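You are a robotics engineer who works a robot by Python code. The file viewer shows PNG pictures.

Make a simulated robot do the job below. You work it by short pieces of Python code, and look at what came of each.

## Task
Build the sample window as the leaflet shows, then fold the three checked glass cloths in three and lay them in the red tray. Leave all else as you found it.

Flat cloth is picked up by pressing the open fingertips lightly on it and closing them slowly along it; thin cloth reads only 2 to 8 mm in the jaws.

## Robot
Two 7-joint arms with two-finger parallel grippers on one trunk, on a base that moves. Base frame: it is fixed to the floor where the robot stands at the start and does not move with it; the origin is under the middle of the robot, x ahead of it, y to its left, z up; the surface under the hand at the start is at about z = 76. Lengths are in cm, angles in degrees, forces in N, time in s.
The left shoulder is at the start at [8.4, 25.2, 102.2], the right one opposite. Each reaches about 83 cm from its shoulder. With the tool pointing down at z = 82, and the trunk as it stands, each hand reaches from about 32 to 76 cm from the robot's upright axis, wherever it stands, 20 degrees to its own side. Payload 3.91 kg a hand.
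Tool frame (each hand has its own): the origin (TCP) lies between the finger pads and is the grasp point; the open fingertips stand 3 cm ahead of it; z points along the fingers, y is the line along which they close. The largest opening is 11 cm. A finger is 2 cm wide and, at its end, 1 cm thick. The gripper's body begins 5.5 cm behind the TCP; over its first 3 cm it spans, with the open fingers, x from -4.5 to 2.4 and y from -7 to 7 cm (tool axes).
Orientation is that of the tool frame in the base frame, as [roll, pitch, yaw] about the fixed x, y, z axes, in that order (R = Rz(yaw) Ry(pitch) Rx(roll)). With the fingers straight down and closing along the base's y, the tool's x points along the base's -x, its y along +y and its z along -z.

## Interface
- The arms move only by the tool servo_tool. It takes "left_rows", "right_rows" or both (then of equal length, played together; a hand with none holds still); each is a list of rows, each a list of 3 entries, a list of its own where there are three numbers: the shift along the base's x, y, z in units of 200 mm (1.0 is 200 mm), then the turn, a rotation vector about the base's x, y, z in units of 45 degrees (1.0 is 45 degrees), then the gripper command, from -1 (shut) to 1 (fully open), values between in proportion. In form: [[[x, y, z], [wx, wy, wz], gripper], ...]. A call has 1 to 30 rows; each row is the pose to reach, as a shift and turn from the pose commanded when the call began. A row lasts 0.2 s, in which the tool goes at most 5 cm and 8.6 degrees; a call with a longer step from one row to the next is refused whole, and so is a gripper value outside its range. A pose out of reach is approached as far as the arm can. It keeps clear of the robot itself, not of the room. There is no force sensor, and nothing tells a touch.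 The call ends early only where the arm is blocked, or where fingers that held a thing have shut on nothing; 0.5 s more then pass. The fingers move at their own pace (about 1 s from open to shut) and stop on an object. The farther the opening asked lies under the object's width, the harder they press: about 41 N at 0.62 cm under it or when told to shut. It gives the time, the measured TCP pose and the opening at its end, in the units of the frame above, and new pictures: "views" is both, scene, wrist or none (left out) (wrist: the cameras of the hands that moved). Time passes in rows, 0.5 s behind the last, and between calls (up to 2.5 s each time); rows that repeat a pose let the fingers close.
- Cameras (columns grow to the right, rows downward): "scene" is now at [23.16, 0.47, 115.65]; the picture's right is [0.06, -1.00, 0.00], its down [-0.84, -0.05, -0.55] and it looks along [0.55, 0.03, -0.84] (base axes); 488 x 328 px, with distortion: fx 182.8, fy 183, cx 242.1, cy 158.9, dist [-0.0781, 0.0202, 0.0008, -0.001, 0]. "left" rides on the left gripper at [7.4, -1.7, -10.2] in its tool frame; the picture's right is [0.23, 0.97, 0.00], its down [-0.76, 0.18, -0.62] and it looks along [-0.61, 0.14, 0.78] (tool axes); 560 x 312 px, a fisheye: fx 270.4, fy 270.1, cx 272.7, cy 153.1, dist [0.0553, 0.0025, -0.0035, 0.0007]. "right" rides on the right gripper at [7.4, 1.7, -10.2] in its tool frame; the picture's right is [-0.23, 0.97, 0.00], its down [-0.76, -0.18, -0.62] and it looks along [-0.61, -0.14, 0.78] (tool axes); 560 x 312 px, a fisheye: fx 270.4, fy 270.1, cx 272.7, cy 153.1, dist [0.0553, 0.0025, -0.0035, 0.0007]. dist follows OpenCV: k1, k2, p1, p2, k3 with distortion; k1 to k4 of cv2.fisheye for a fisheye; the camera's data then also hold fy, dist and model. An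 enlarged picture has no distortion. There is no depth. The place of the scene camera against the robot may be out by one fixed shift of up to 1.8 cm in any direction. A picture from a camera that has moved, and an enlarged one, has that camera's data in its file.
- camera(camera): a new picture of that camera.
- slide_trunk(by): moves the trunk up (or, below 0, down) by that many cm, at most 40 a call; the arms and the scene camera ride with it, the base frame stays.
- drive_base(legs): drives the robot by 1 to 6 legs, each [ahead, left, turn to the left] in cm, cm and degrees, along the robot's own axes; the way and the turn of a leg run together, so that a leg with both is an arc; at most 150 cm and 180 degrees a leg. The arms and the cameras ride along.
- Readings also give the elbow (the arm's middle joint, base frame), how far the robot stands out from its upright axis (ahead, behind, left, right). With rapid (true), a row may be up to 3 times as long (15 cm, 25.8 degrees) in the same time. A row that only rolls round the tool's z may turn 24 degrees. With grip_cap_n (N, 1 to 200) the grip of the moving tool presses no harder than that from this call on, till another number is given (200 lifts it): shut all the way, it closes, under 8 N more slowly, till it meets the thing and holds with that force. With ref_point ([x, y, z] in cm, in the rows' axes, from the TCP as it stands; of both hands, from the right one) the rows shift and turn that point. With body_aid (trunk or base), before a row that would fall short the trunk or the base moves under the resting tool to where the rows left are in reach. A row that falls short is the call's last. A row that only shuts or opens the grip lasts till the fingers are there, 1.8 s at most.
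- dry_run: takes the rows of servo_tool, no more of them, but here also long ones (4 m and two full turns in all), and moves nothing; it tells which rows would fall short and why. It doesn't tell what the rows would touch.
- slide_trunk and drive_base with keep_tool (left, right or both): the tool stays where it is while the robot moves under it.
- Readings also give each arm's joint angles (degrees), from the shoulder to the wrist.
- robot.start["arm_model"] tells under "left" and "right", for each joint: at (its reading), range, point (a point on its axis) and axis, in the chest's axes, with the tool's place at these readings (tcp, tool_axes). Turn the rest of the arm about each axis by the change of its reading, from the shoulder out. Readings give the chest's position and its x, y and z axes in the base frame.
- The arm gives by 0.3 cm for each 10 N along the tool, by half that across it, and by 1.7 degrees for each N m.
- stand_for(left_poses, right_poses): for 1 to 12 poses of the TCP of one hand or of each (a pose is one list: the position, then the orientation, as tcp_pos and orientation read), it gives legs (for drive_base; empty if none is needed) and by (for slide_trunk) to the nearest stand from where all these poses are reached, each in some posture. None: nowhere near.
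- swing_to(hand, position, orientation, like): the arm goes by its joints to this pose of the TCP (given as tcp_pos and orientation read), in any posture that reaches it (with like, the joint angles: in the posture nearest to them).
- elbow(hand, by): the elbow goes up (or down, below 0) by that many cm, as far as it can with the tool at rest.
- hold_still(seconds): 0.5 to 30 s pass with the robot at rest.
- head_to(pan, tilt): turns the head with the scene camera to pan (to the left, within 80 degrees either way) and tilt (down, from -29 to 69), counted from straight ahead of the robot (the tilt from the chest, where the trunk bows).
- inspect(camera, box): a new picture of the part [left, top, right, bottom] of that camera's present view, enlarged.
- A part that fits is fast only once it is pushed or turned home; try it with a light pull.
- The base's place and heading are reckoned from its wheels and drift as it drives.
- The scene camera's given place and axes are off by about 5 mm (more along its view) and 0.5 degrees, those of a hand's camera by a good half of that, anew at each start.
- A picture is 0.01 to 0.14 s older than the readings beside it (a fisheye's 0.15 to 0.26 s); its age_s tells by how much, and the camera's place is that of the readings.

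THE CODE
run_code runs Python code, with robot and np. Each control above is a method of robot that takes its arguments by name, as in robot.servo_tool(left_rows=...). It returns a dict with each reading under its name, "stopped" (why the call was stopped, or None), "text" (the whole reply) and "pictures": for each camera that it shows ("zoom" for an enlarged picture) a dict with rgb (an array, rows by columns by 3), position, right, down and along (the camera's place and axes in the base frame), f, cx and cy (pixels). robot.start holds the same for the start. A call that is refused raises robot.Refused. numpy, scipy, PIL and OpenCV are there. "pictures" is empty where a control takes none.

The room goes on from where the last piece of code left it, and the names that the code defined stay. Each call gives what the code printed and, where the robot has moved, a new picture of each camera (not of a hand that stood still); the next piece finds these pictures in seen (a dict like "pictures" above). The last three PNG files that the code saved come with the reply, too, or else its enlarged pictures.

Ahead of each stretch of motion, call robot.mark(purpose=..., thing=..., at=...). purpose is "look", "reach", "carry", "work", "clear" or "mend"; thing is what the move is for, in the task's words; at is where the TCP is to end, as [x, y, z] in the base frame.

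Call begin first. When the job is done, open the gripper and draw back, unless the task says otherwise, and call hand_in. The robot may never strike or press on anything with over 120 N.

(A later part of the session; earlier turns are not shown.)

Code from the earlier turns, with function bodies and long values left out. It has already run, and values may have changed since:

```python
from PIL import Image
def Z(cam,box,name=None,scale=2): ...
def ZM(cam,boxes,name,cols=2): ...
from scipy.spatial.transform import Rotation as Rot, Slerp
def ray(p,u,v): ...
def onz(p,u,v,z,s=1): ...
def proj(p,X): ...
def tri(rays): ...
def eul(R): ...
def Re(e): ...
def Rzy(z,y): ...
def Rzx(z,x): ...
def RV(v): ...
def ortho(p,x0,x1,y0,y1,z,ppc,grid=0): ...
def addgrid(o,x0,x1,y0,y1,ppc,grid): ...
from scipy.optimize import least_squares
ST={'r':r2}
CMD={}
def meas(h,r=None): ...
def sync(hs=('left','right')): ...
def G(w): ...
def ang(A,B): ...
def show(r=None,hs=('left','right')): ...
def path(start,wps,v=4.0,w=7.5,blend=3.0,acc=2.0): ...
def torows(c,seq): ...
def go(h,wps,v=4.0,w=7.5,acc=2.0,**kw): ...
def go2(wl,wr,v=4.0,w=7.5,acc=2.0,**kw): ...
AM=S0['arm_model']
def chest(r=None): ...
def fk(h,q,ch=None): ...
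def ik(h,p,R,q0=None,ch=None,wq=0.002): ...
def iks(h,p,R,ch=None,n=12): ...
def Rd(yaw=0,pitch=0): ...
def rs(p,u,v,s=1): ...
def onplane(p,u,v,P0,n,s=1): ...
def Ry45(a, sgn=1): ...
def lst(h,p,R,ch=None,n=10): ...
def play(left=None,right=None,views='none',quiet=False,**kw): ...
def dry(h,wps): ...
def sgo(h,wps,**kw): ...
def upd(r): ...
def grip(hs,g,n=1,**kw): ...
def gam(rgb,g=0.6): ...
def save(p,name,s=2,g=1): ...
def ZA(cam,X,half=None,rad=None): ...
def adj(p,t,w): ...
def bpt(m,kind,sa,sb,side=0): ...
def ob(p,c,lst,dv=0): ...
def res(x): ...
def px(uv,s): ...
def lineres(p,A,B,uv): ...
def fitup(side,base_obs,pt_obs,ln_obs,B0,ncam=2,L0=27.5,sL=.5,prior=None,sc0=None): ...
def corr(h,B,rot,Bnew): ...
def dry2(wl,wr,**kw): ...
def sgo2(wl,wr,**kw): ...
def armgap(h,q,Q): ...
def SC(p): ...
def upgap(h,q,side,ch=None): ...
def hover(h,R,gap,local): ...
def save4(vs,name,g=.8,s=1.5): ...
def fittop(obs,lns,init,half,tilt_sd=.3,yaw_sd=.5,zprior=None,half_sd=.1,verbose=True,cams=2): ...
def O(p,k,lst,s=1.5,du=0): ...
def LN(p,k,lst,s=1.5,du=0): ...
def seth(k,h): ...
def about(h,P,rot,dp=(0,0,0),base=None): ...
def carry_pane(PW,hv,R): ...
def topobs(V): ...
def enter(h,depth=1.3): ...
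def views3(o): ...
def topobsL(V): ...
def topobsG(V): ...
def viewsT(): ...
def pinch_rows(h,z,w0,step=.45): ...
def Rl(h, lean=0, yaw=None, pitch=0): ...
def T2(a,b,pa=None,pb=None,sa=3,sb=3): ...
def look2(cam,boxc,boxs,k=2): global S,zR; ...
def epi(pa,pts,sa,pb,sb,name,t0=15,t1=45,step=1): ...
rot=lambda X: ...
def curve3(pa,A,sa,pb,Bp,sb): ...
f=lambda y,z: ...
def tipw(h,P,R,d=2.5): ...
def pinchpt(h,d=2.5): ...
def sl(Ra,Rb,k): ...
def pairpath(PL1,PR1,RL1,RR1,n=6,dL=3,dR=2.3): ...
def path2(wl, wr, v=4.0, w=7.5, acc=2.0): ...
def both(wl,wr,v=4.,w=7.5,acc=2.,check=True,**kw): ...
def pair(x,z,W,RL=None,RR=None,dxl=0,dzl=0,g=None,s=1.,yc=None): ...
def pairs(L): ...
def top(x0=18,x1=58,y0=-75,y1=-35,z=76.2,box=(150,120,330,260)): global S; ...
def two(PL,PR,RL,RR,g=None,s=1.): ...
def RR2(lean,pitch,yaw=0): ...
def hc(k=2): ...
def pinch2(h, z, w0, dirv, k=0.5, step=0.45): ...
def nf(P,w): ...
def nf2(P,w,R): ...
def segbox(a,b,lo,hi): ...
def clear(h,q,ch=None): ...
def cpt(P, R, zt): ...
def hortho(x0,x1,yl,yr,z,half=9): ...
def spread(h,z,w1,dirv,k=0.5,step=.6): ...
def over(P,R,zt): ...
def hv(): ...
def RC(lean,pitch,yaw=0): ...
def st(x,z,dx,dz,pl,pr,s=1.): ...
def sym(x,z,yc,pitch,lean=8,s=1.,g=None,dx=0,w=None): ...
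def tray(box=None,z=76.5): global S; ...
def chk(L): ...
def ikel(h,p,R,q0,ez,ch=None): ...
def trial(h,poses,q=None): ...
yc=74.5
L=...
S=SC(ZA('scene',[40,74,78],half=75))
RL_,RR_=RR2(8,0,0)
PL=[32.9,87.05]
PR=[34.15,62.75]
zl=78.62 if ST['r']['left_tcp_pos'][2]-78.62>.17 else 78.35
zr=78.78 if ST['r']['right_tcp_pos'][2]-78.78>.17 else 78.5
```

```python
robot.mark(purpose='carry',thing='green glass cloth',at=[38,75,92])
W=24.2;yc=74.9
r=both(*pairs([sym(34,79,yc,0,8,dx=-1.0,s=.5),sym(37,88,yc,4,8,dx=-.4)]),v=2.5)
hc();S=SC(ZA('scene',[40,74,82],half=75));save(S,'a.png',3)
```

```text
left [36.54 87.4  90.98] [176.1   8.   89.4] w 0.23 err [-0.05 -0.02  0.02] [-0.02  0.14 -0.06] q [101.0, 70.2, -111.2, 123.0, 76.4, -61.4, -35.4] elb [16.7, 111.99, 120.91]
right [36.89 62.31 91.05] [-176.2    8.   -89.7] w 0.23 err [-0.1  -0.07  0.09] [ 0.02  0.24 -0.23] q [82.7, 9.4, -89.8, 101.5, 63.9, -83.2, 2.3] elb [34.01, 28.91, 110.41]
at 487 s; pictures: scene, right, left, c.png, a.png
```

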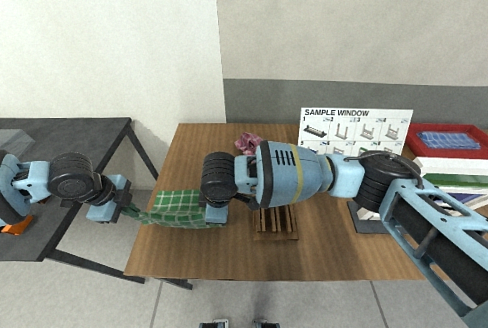

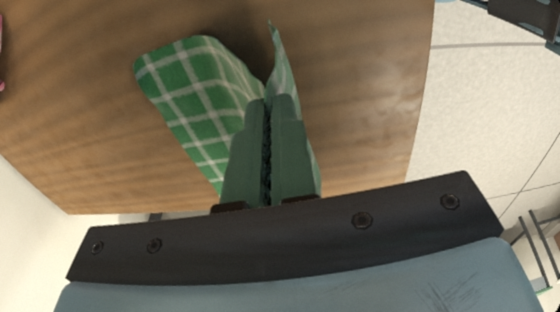

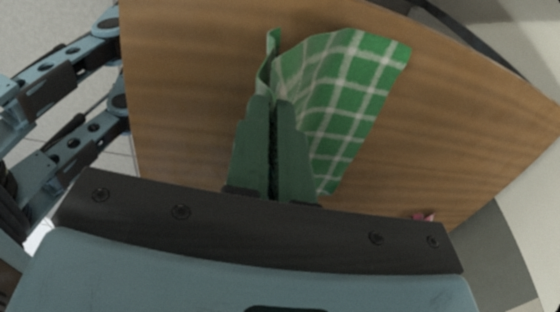

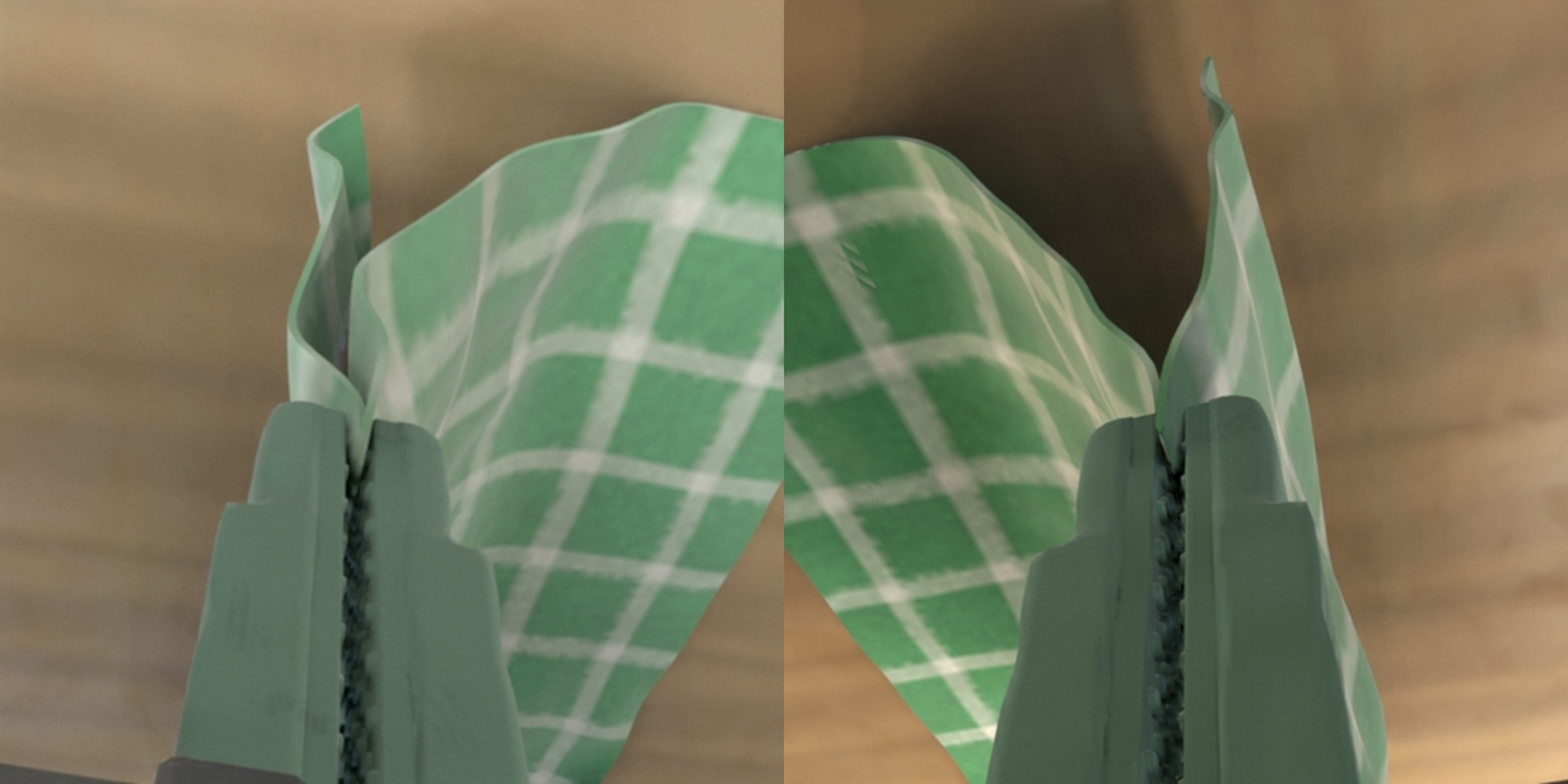

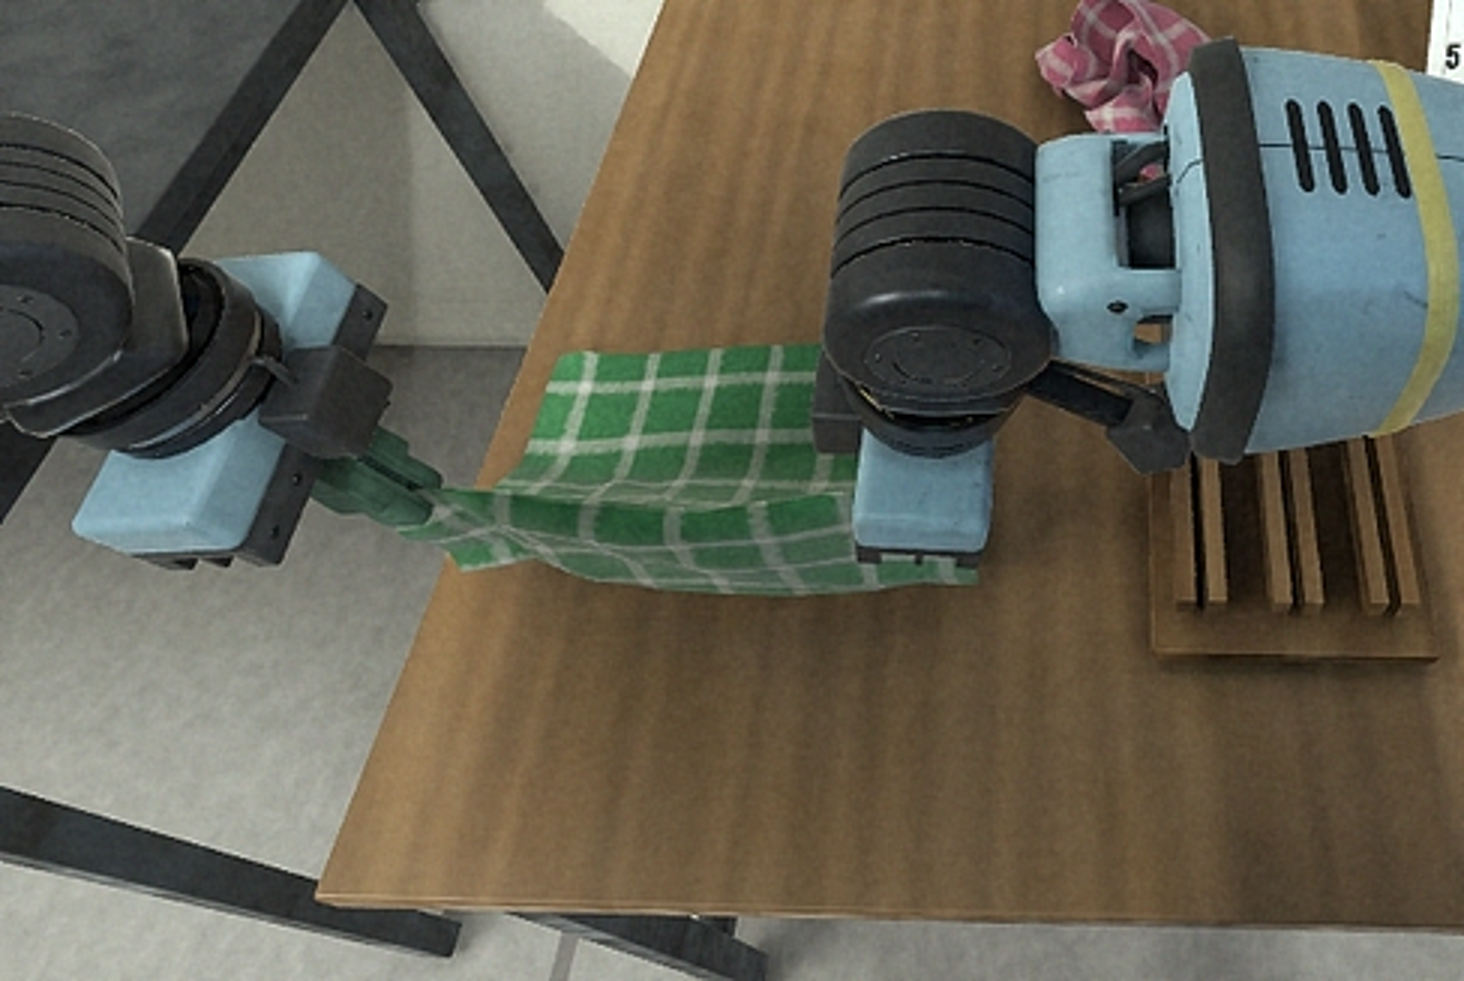

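```python
robot.mark(purpose='carry',thing='green glass cloth',at=[40,67.2,113])
r=both(*pairs([sym(40,102,74.5,10,8),sym(41,110,67.2,16,8)]),v=3.5)
print(clear('right',ST['r']['right_joint angles']))
c,C=chest()
for bx,by in ((7,-63),(3,-63),(10,-63),(5,-67)):
    ch=(c+[bx-.21,by-56.62,0],C);print(bx,by)
    for a,b in [sym(54,100,-52.4,20),sym(72,91,-52.4,32),sym(79,86.4,-52.4,44),sym(68.8,78.2,-52.4,25),sym(60.3,78.2,-52.4,10)]:
        q2,e2=ik('left',np.array(a[0]),a[1],[95,20,-120,70,70,-35,-28],ch);qq,e=ik('right',np.array(b[0]),b[1],[85,10,-88,60,52,-50,-35],ch)
        print('   ',round(e2,2),round(e,2),np.round(q2),np.round(fk('left',q2,ch)[2][3]),clear('left',q2,ch)[0],np.round(qq))
hv()
```

```text
left [ 40.08  79.71 112.88] [163.9   7.7  87.8] w 0.23 err [-0.1  -0.01  0.02] [-0.01  0.05  0.01] q [124.5, 61.5, -96.4, 129.2, 92.6, -79.0, -23.0] elb [20.39, 109.49, 128.81]
right [ 40.14  54.67 112.92] [-163.9    7.4  -87.8] w 0.23 err [-0.04 -0.01  0.06] [-0.29  0.04 -0.01] q [102.5, 20.4, -72.9, 116.3, 78.6, -99.0, 1.8] elb [35.28, 22.4, 122.5]
[np.float64(16.6), np.float64(24.9)]
7 -63
    0.0 0.0 [ 123.   55. -116.  121.   77.  -59.  -22.] [ 30. -12. 128.] 17.8 [ 97.  22. -86. 109.  64. -84.  -5.]
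    0.0 0.0 [ 107.   36. -119.   81.   71.  -37.  -32.] [ 38. -20. 123.] 13.3 [ 89.  11. -88.  69.  50. -61. -26.]
    0.0 0.0 [  96.   28. -116.   62.   56.  -23.  -26.] [ 40. -25. 117.] 10.8 [ 84.   2. -90.  45.  39. -41. -28.]
    0.0 0.0 [  95.   30. -121.   70.   74.  -30.  -36.] [ 39. -23. 116.] 8.8 [ 78.   6. -91.  56.  51. -52. -30.]
    0.0 0.0 [  97.   36. -120.   82.   85.  -42.  -40.] [ 38. -20. 117.] 8.1 [ 78.  12. -90.  69.  62. -64. -28.]
3 -63
    0.0 0.0 [ 122.   51. -116.  112.   81.  -57.  -28.] [ 28. -14. 128.] 18.2 [ 97.  21. -85. 100.  65. -82. -11.]
    0.0 0.0 [ 104.   31. -115.   68.   80.  -37.  -45.] [ 36. -23. 121.] 13.3 [ 89.   5. -87.  53.  55. -56. -36.]
    0.0 0.64 [  93.   20. -113.   43.   80.  -21.  -53.] [ 37. -29. 115.] 12.9 [ 84. -13. -85.  11.  56. -29. -54.]
    0.0 0.0 [  90.   25. -113.   56.   85.  -33.  -53.] [ 36. -26. 114.] 9.6 [ 79.  -2. -87.  36.  58. -48. -45.]
    0.0 0.0 [  93.   32. -114.   70.   90.  -46.  -50.] [ 35. -23. 116.] 8.4 [ 79.   6. -87.  55.  65. -63. -38.]
10 -63
    0.0 0.0 [ 123.   58. -116.  127.   74.  -61.  -19.] [ 32. -11. 128.] 17.4 [ 97.  23. -86. 115.  64. -86.   0.]
    0.0 0.0 [ 108.   40. -119.   90.   64.  -39.  -25.] [ 40. -19. 123.] 13.2 [ 88.  14. -88.  78.  47. -64. -21.]
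    0.0 0.0 [  95.   33. -112.   72.   44.  -28.  -18.] [ 41. -22. 117.] 9.1 [ 82.   7. -89.  58.  33. -47. -20.]
    0.0 0.0 [  96.   34. -122.   79.   64.  -31.  -25.] [ 41. -21. 117.] 8.2 [ 78.  10. -92.  66.  47. -55. -23.]
    0.0 0.0 [  99.   38. -124.   90.   79.  -41.  -33.] [ 40. -19. 118.] 8.1 [ 78.  14. -92.  78.  59. -65. -22.]
5 -67
    0.0 0.0 [ 122.   59. -116.  116.   80.  -59.  -32.] [ 27. -15. 127.] 17.9 [ 97.  15. -85.  99.  64. -84.  -7.]
    0.0 0.0 [ 105.   38. -116.   74.   79.  -35.  -45.] [ 36. -24. 122.] 13.9 [ 89.   2. -87.  55.  53. -58. -31.]
    0.0 0.33 [  96.   27. -117.   53.   76.  -18.  -46.] [ 38. -29. 117.] 13.5 [ 84. -17. -87.  11.  52. -31. -47.]
    0.0 0.0 [  92.   32. -116.   63.   84.  -31.  -52.] [ 36. -26. 115.] 10.4 [ 79.  -5. -89.  38.  55. -49. -38.]
    0.0 0.0 [  95.   38. -116.   76.   90.  -44.  -51.] [ 35. -23. 117.] 9.3 [ 78.   2. -88.  56.  63. -64. -33.]
at 491 s; pictures: scene, right, left, c.png
```

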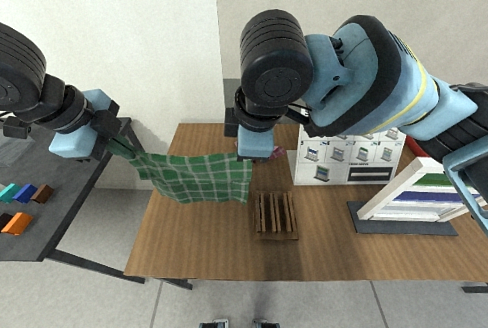

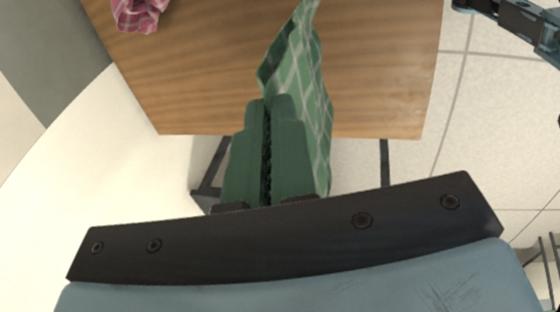

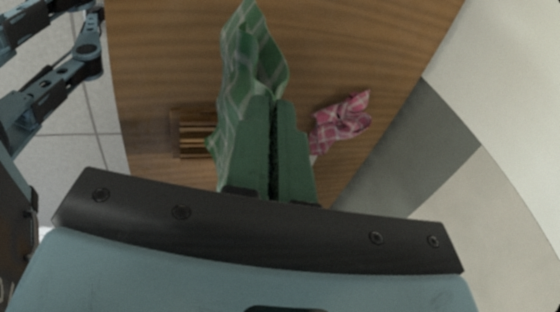

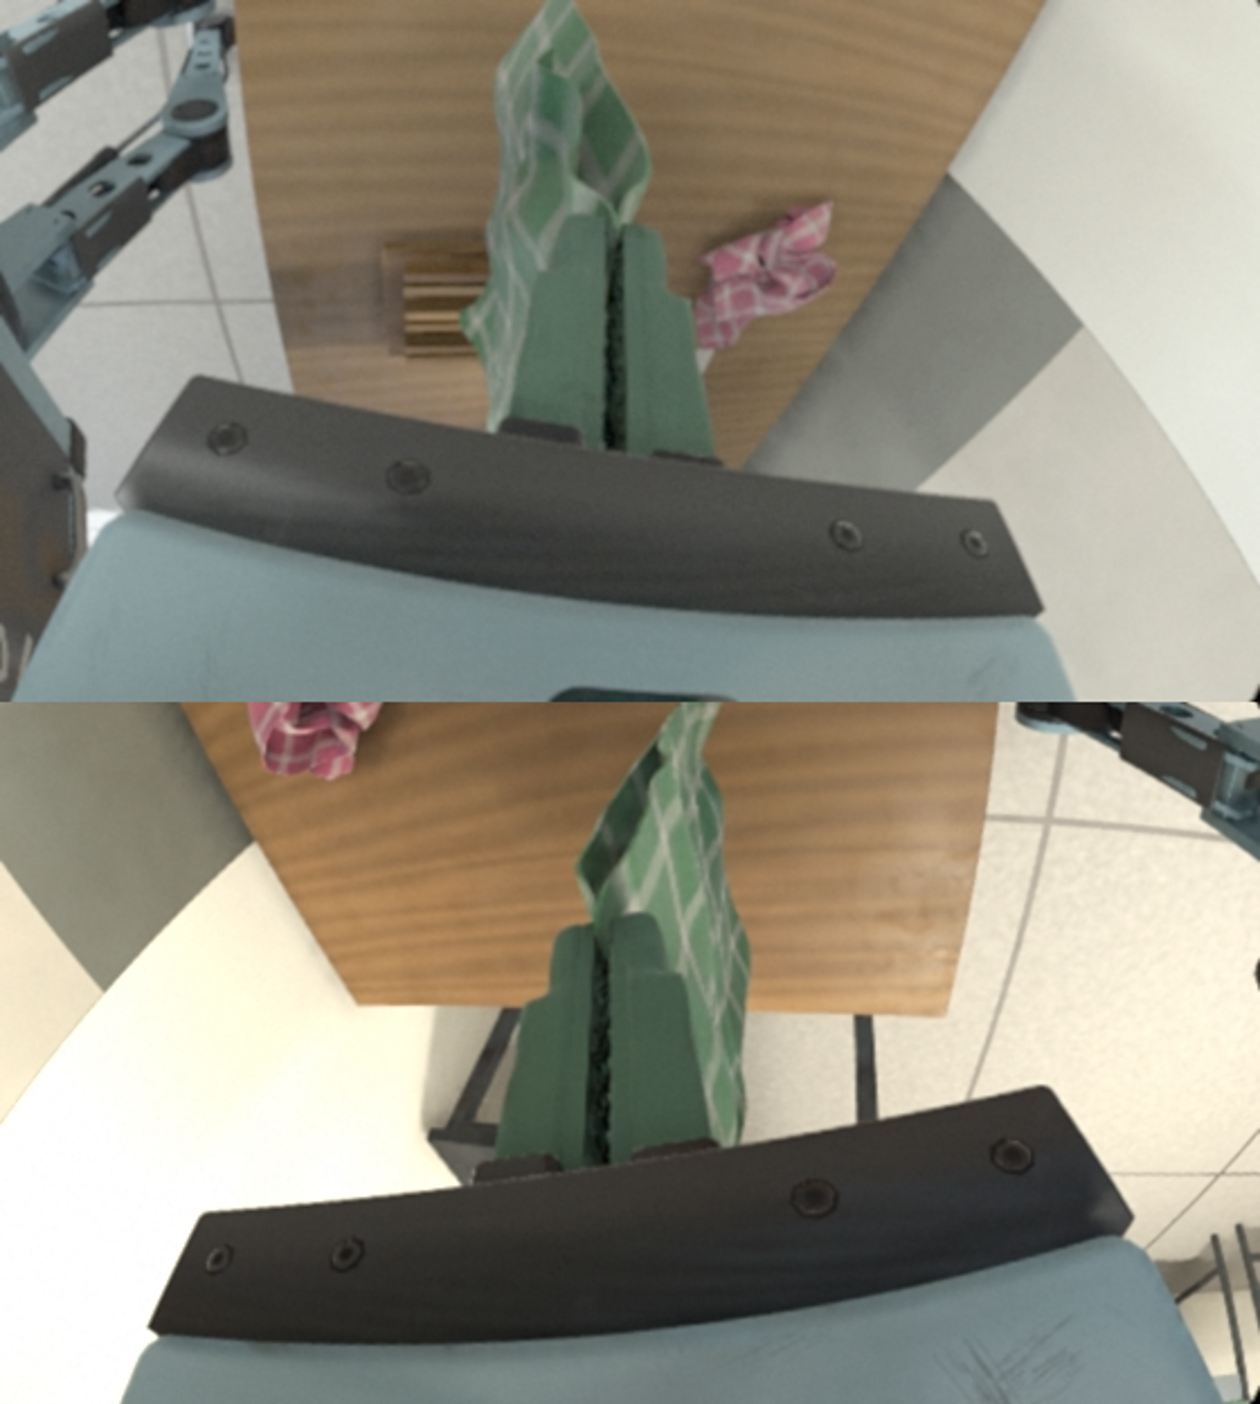

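```python
def ik3(h,p,R,q0,q3,ch):
    m=AM[h];lo,hi=np.array(m['range']).T
    def f(q):
        a,B,pts=fk(h,q,ch);return np.r_[a-p,np.degrees(Rot.from_matrix(B@R.T).as_rotvec())*.3,.01*(q[2]-q3)]
    s=least_squares(f,np.clip(q0,lo+.1,hi-.1),bounds=(lo,hi),max_nfev=60);return s.x,np.linalg.norm(s.fun[:6])
def chat(bx,by,hd,dz=0):
    D=RV([0,0,hd]);return (np.array([bx,by,123.35+dz])+D@[.87,-.1,0],D@RV([0,0,-ST['r']['robot x, y, heading'][2]])@chest()[1])
for bx,by,hd,dz,ln in ((8,-66,0,0,8),(8,-66,0,3,8),(8,-66,0,3,2),(8,-66,10,3,2),(5,-66,12,3,2),(8,-63,0,3,2),(10,-60,-8,3,2)):
    ch=chat(bx,by,hd,dz);o=[]
    for a,b in [sym(79,86.4,-52.4,48,ln),sym(68.8,78.2,-52.4,28,ln),sym(60.3,78.2,-52.4,10,ln)]:
        q2,e2=ik3('left',np.array(a[0]),a[1],[95,20,-120,70,70,-35,-28],-117,ch);qq,e=ik3('right',np.array(b[0]),b[1],[85,10,-88,60,52,-50,-35],-88,ch)
        o.append((round(float(e2),1),round(float(e),1),round(q2[3]),round(qq[3]),round(qq[1]),float(clear('left',q2,ch)[0])))
    print(bx,by,hd,dz,ln,o)
```

```text
8 -66 0 0 8 [(0.0, 0.0, 68, 46, -1, 10.7), (0.0, 0.0, 76, 57, 4, 8.2), (0.0, 0.0, 85, 68, 8, 8.0)]
8 -66 0 3 8 [(0.0, 0.0, 63, 39, -4, 12.0), (0.0, 0.0, 71, 51, 1, 9.5), (0.0, 0.0, 80, 63, 6, 9.2)]
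8 -66 0 3 2 [(0.0, 0.0, 64, 33, -9, 13.0), (0.0, 0.0, 72, 46, -3, 10.5), (0.0, 0.0, 81, 59, 2, 10.2)]
8 -66 10 3 2 [(0.0, 0.0, 45, 57, 11, 15.4), (0.0, 0.0, 56, 64, 13, 12.3), (0.0, 0.0, 68, 73, 16, 11.4)]
5 -66 12 3 2 [(0.7, 0.0, 11, 49, 10, 21.3), (0.0, 0.0, 36, 57, 13, 16.2), (0.0, 0.0, 53, 68, 17, 13.7)]
8 -63 0 3 2 [(0.0, 0.0, 64, 42, -2, 12.0), (0.0, 0.0, 72, 53, 3, 9.5), (0.0, 0.0, 81, 64, 7, 9.3)]
10 -60 -8 3 2 [(0.0, 0.0, 81, 40, -7, 11.5), (0.0, 0.0, 86, 52, -2, 8.6), (0.0, 0.0, 94, 64, 3, 8.8)]
at 491 s; pictures: none, as the robot has not moved
```

```python
robot.mark(purpose='carry',thing='green glass cloth to the red tray',at=[45,-48.5,113])
r=robot.drive_base(legs=[[-12.5,-20,-0.2],[0,-88,0],[17.4,-16.1,10]]);upd(r);print(r['stopped'],r['robot x, y, heading']);sync();CMD['left'][2]=CMD['right'][2]=-1;show()
print(clear('left',ST['r']['left_joint angles']));tray()
```

```text
STOPPED stopped in leg 3: the robot was blocked (the scanner: something stands in the base's way); the commanded pose is now the measured one
stopped in leg 3: the robot was blocked (the scanner: something stands in the base's way); the commanded pose is now the measured one [4.42, -64.43, 8.7]
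STOPPED stopped in leg 3: the robot was blocked (the scanner: something stands in the base's way); the commanded pose is now the measured one
left [ 40.28 -35.52 112.84] [163.8   7.7  96.3] w 0.23 err [0. 0. 0.] [0. 0. 0.] q [124.4, 61.6, -96.4, 129.1, 92.5, -79.0, -23.2] elb [16.22, -9.08, 128.8]
right [ 44.06 -60.3  112.89] [-163.9    7.5  -79.2] w 0.23 err [0. 0. 0.] [0. 0. 0.] q [102.5, 20.3, -72.9, 116.3, 78.5, -99.0, 1.9] elb [44.19, -92.91, 122.52]
[np.float64(17.6), np.float64(33.4)]
at 507 s; pictures: scene, right, left, a.png, b.png
```

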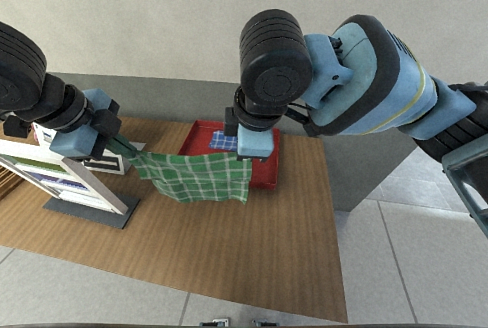

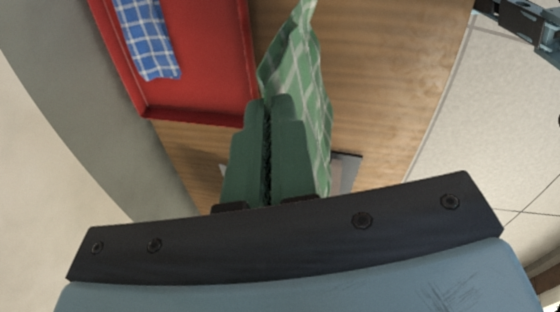

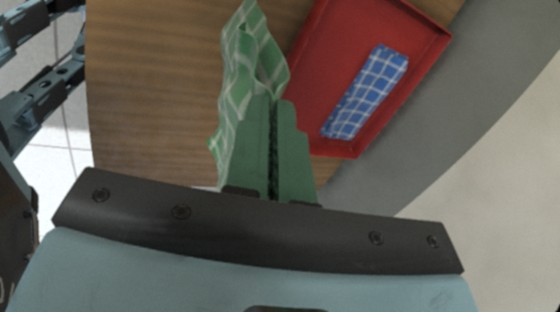

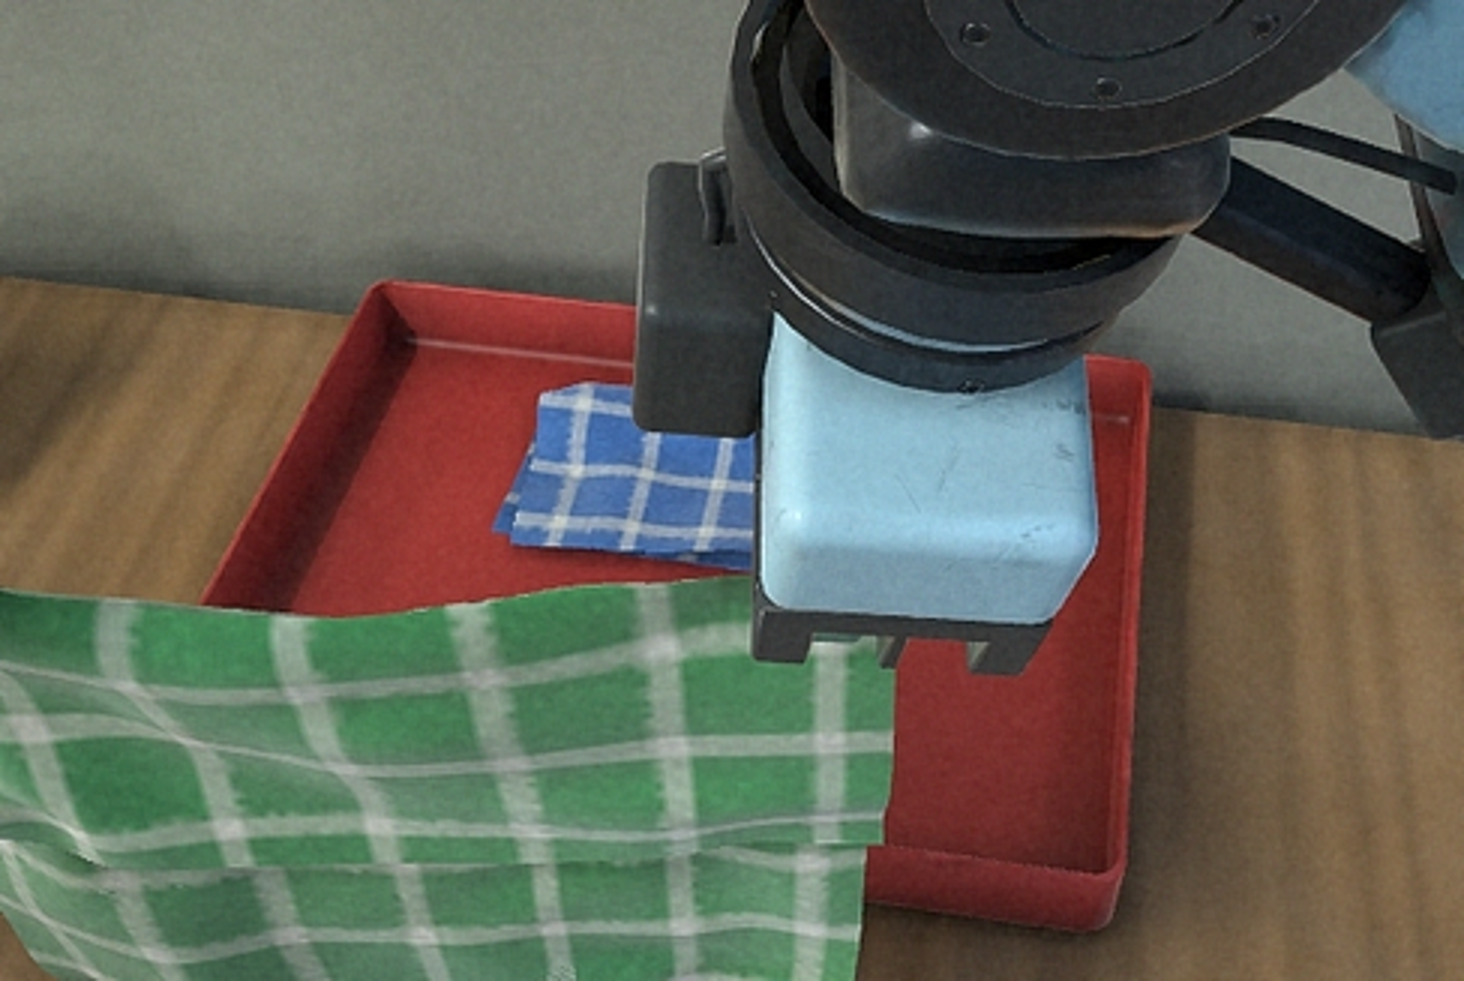

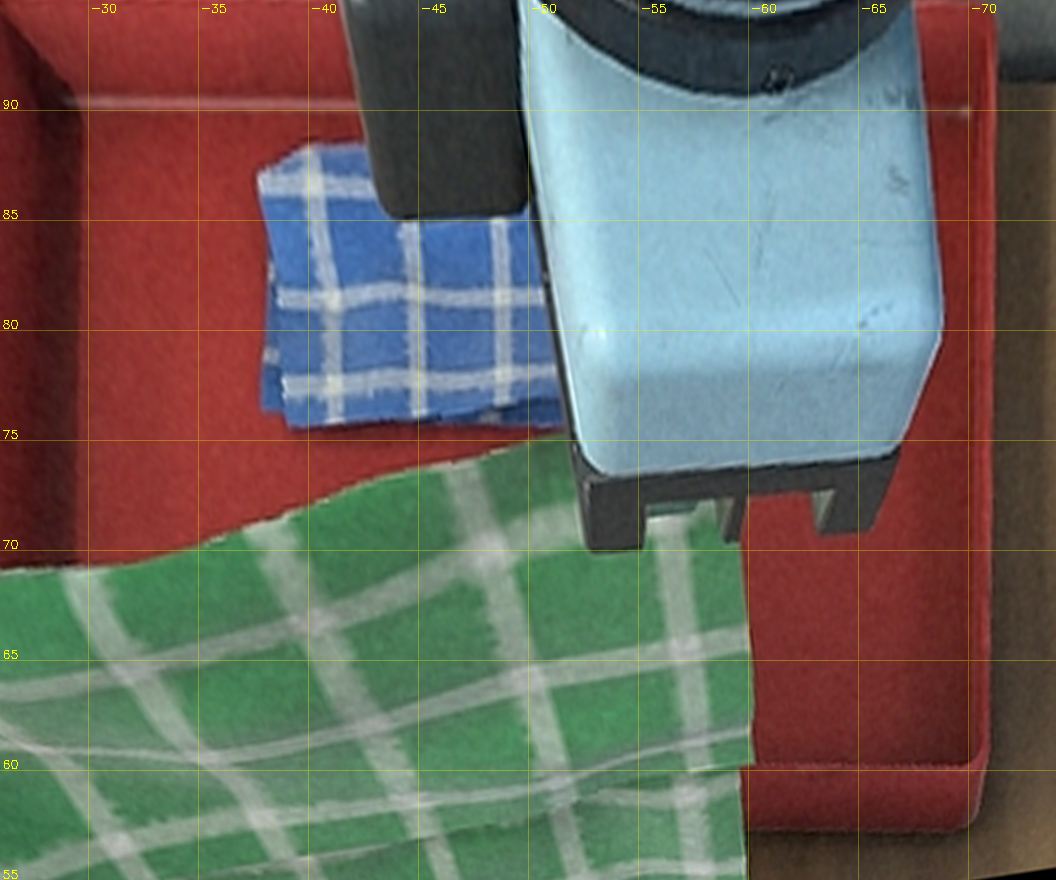

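```python
yc=-52.2;W=24.2
LA=[sym(52,104,yc,20,6),sym(54,100.2,yc,20,6,s=.6),sym(61,98.7,yc,24,5,s=.7),sym(67,94.8,yc,30,4,s=.7),sym(72,91,yc,36,4,s=.7),sym(76.5,90.8,yc,42,4,s=.7)]
LB=[sym(78.6,88.5,yc,46,4),sym(79,86.4,yc,48,4,s=.8),sym(76.6,84,yc,44,4),sym(73.6,81.2,yc,38,4),sym(68.6,78.3,yc,28,4)]
chk(LA+LB);ok=dry2(*path2(*pairs(LA+LB),3,7.5));print(ok)
if ok:
    robot.mark(purpose='carry',thing='green glass cloth into the red tray',at=[74.5,-52.2,93])
    r=both(*pairs(LA),v=3.2)
    print(clear('left',ST['r']['left_joint angles']));tray()
```

```text
[(0.0, [np.float64(19.6), np.float64(33.2)]), (0.0, [np.float64(17.1), np.float64(32.7)]), (0.0, [np.float64(15.9), np.float64(31.2)]), (0.0, [np.float64(13.7), np.float64(29.2)]), (0.0, [np.float64(12.3), np.float64(28.1)]), (0.0, [np.float64(13.3), np.float64(28.6)]), (0.0, [np.float64(14.6), np.float64(29.3)]), (0.0, [np.float64(15.6), np.float64(29.8)]), (0.0, [np.float64(13.9), np.float64(29.1)]), (0.0, [np.float64(12.8), np.float64(28.7)]), (0.0, [np.float64(11.1), np.float64(28.1)])]
True
left [ 74.49 -39.91  92.98] [138.1   3.   87.3] w 0.23 err [-0.01 -0.02 -0.04] [-0.02  0.17 -0.03] q [93.4, 15.3, -99.9, 49.0, 66.9, -35.2, -51.3] elb [34.1, -28.5, 116.0]
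right [ 74.44 -64.49  93.08] [-138.     3.2  -87.2] w 0.23 err [-0.06  0.02  0.06] [0.22 0.08 0.12] q [87.9, 14.5, -89.0, 61.8, 38.5, -56.5, -19.2] elb [43.01, -89.61, 113.38]
[np.float64(13.1), np.float64(28.6)]
at 512 s; pictures: scene, right, left, a.png, b.png
```

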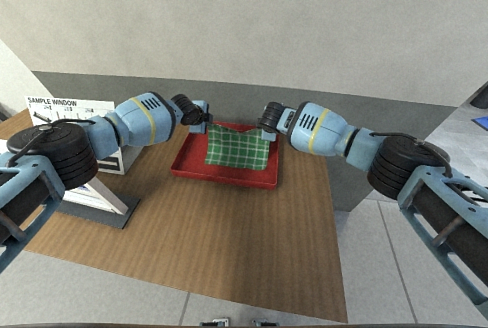

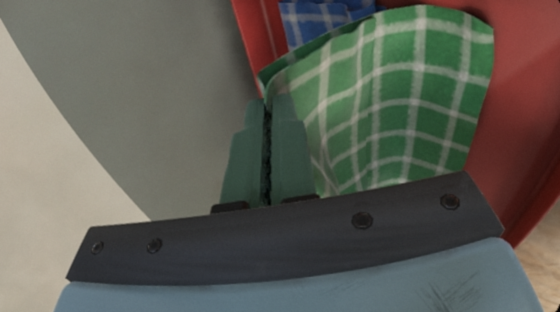

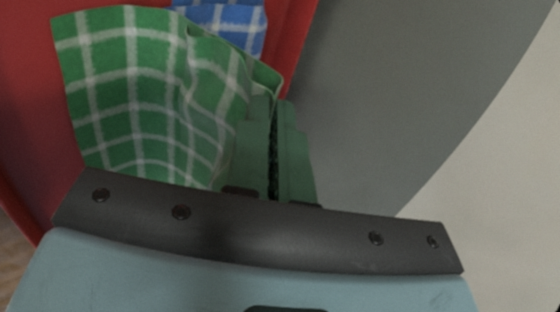

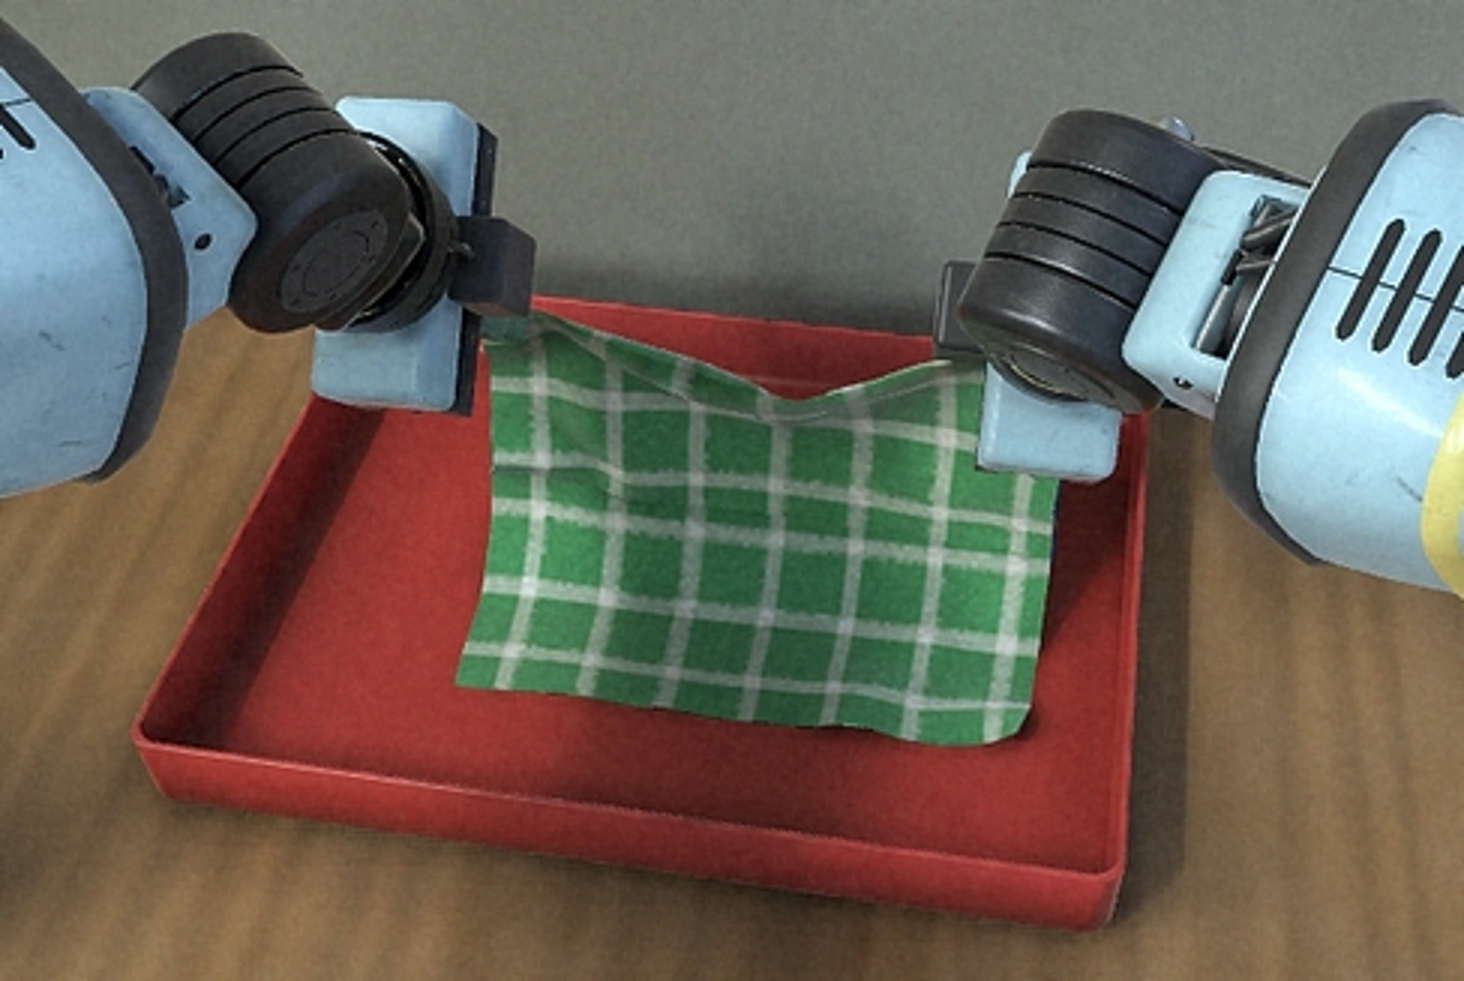

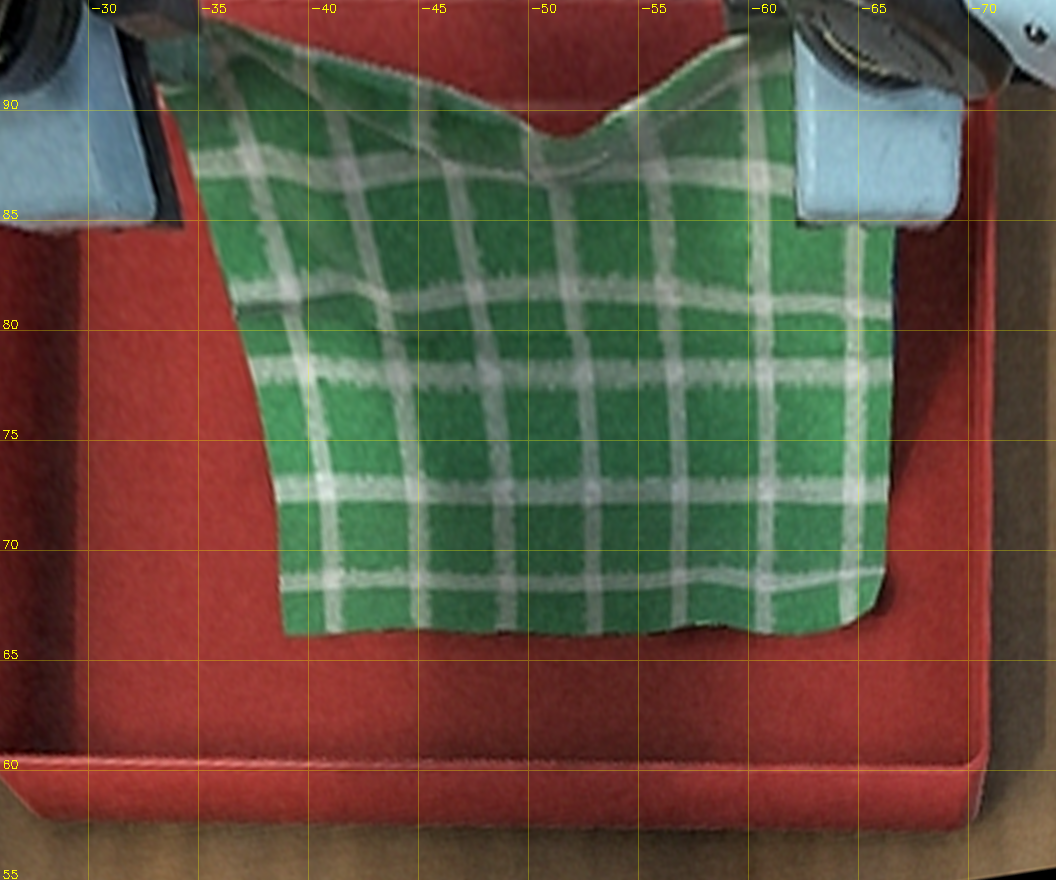

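```python
W=24.5
robot.mark(purpose='work',thing='green glass cloth: fold it in three in the red tray',at=[72,-52.2,83.6])
L=[sym(77.7,90.8,yc,44,4),sym(78.9,88.7,yc,47,4),sym(79,86.8,yc,48,4,s=.8),sym(76.6,84.3,yc,44,4),sym(73.6,81.6,yc,38,4)]
r=both(*pairs(L),v=2.2)
print(clear('left',ST['r']['left_joint angles']));chk([sym(68.4,78.3,yc,28,3)]);tray();hc()
```

```text
left [ 71.74 -39.68  83.92] [141.9   3.4  87.7] w 0.23 err [-0.02  0.06 -0.04] [-0.25 -0.02  0.17] q [86.3, 13.0, -103.0, 43.4, 68.1, -30.0, -52.0] elb [33.31, -29.9, 111.7]
right [ 71.72 -64.63  83.95] [-142.     3.1  -87.5] w 0.23 err [-0.04  0.03 -0.01] [-0.05  0.07  0.04] q [80.0, 12.0, -90.0, 56.2, 35.5, -51.7, -17.6] elb [41.41, -88.41, 109.0]
[np.float64(12.4), np.float64(28.4)]
[(0.0, [np.float64(11.0), np.float64(28.2)])]
at 514 s; pictures: scene, right, left, a.png, b.png, c.png
```

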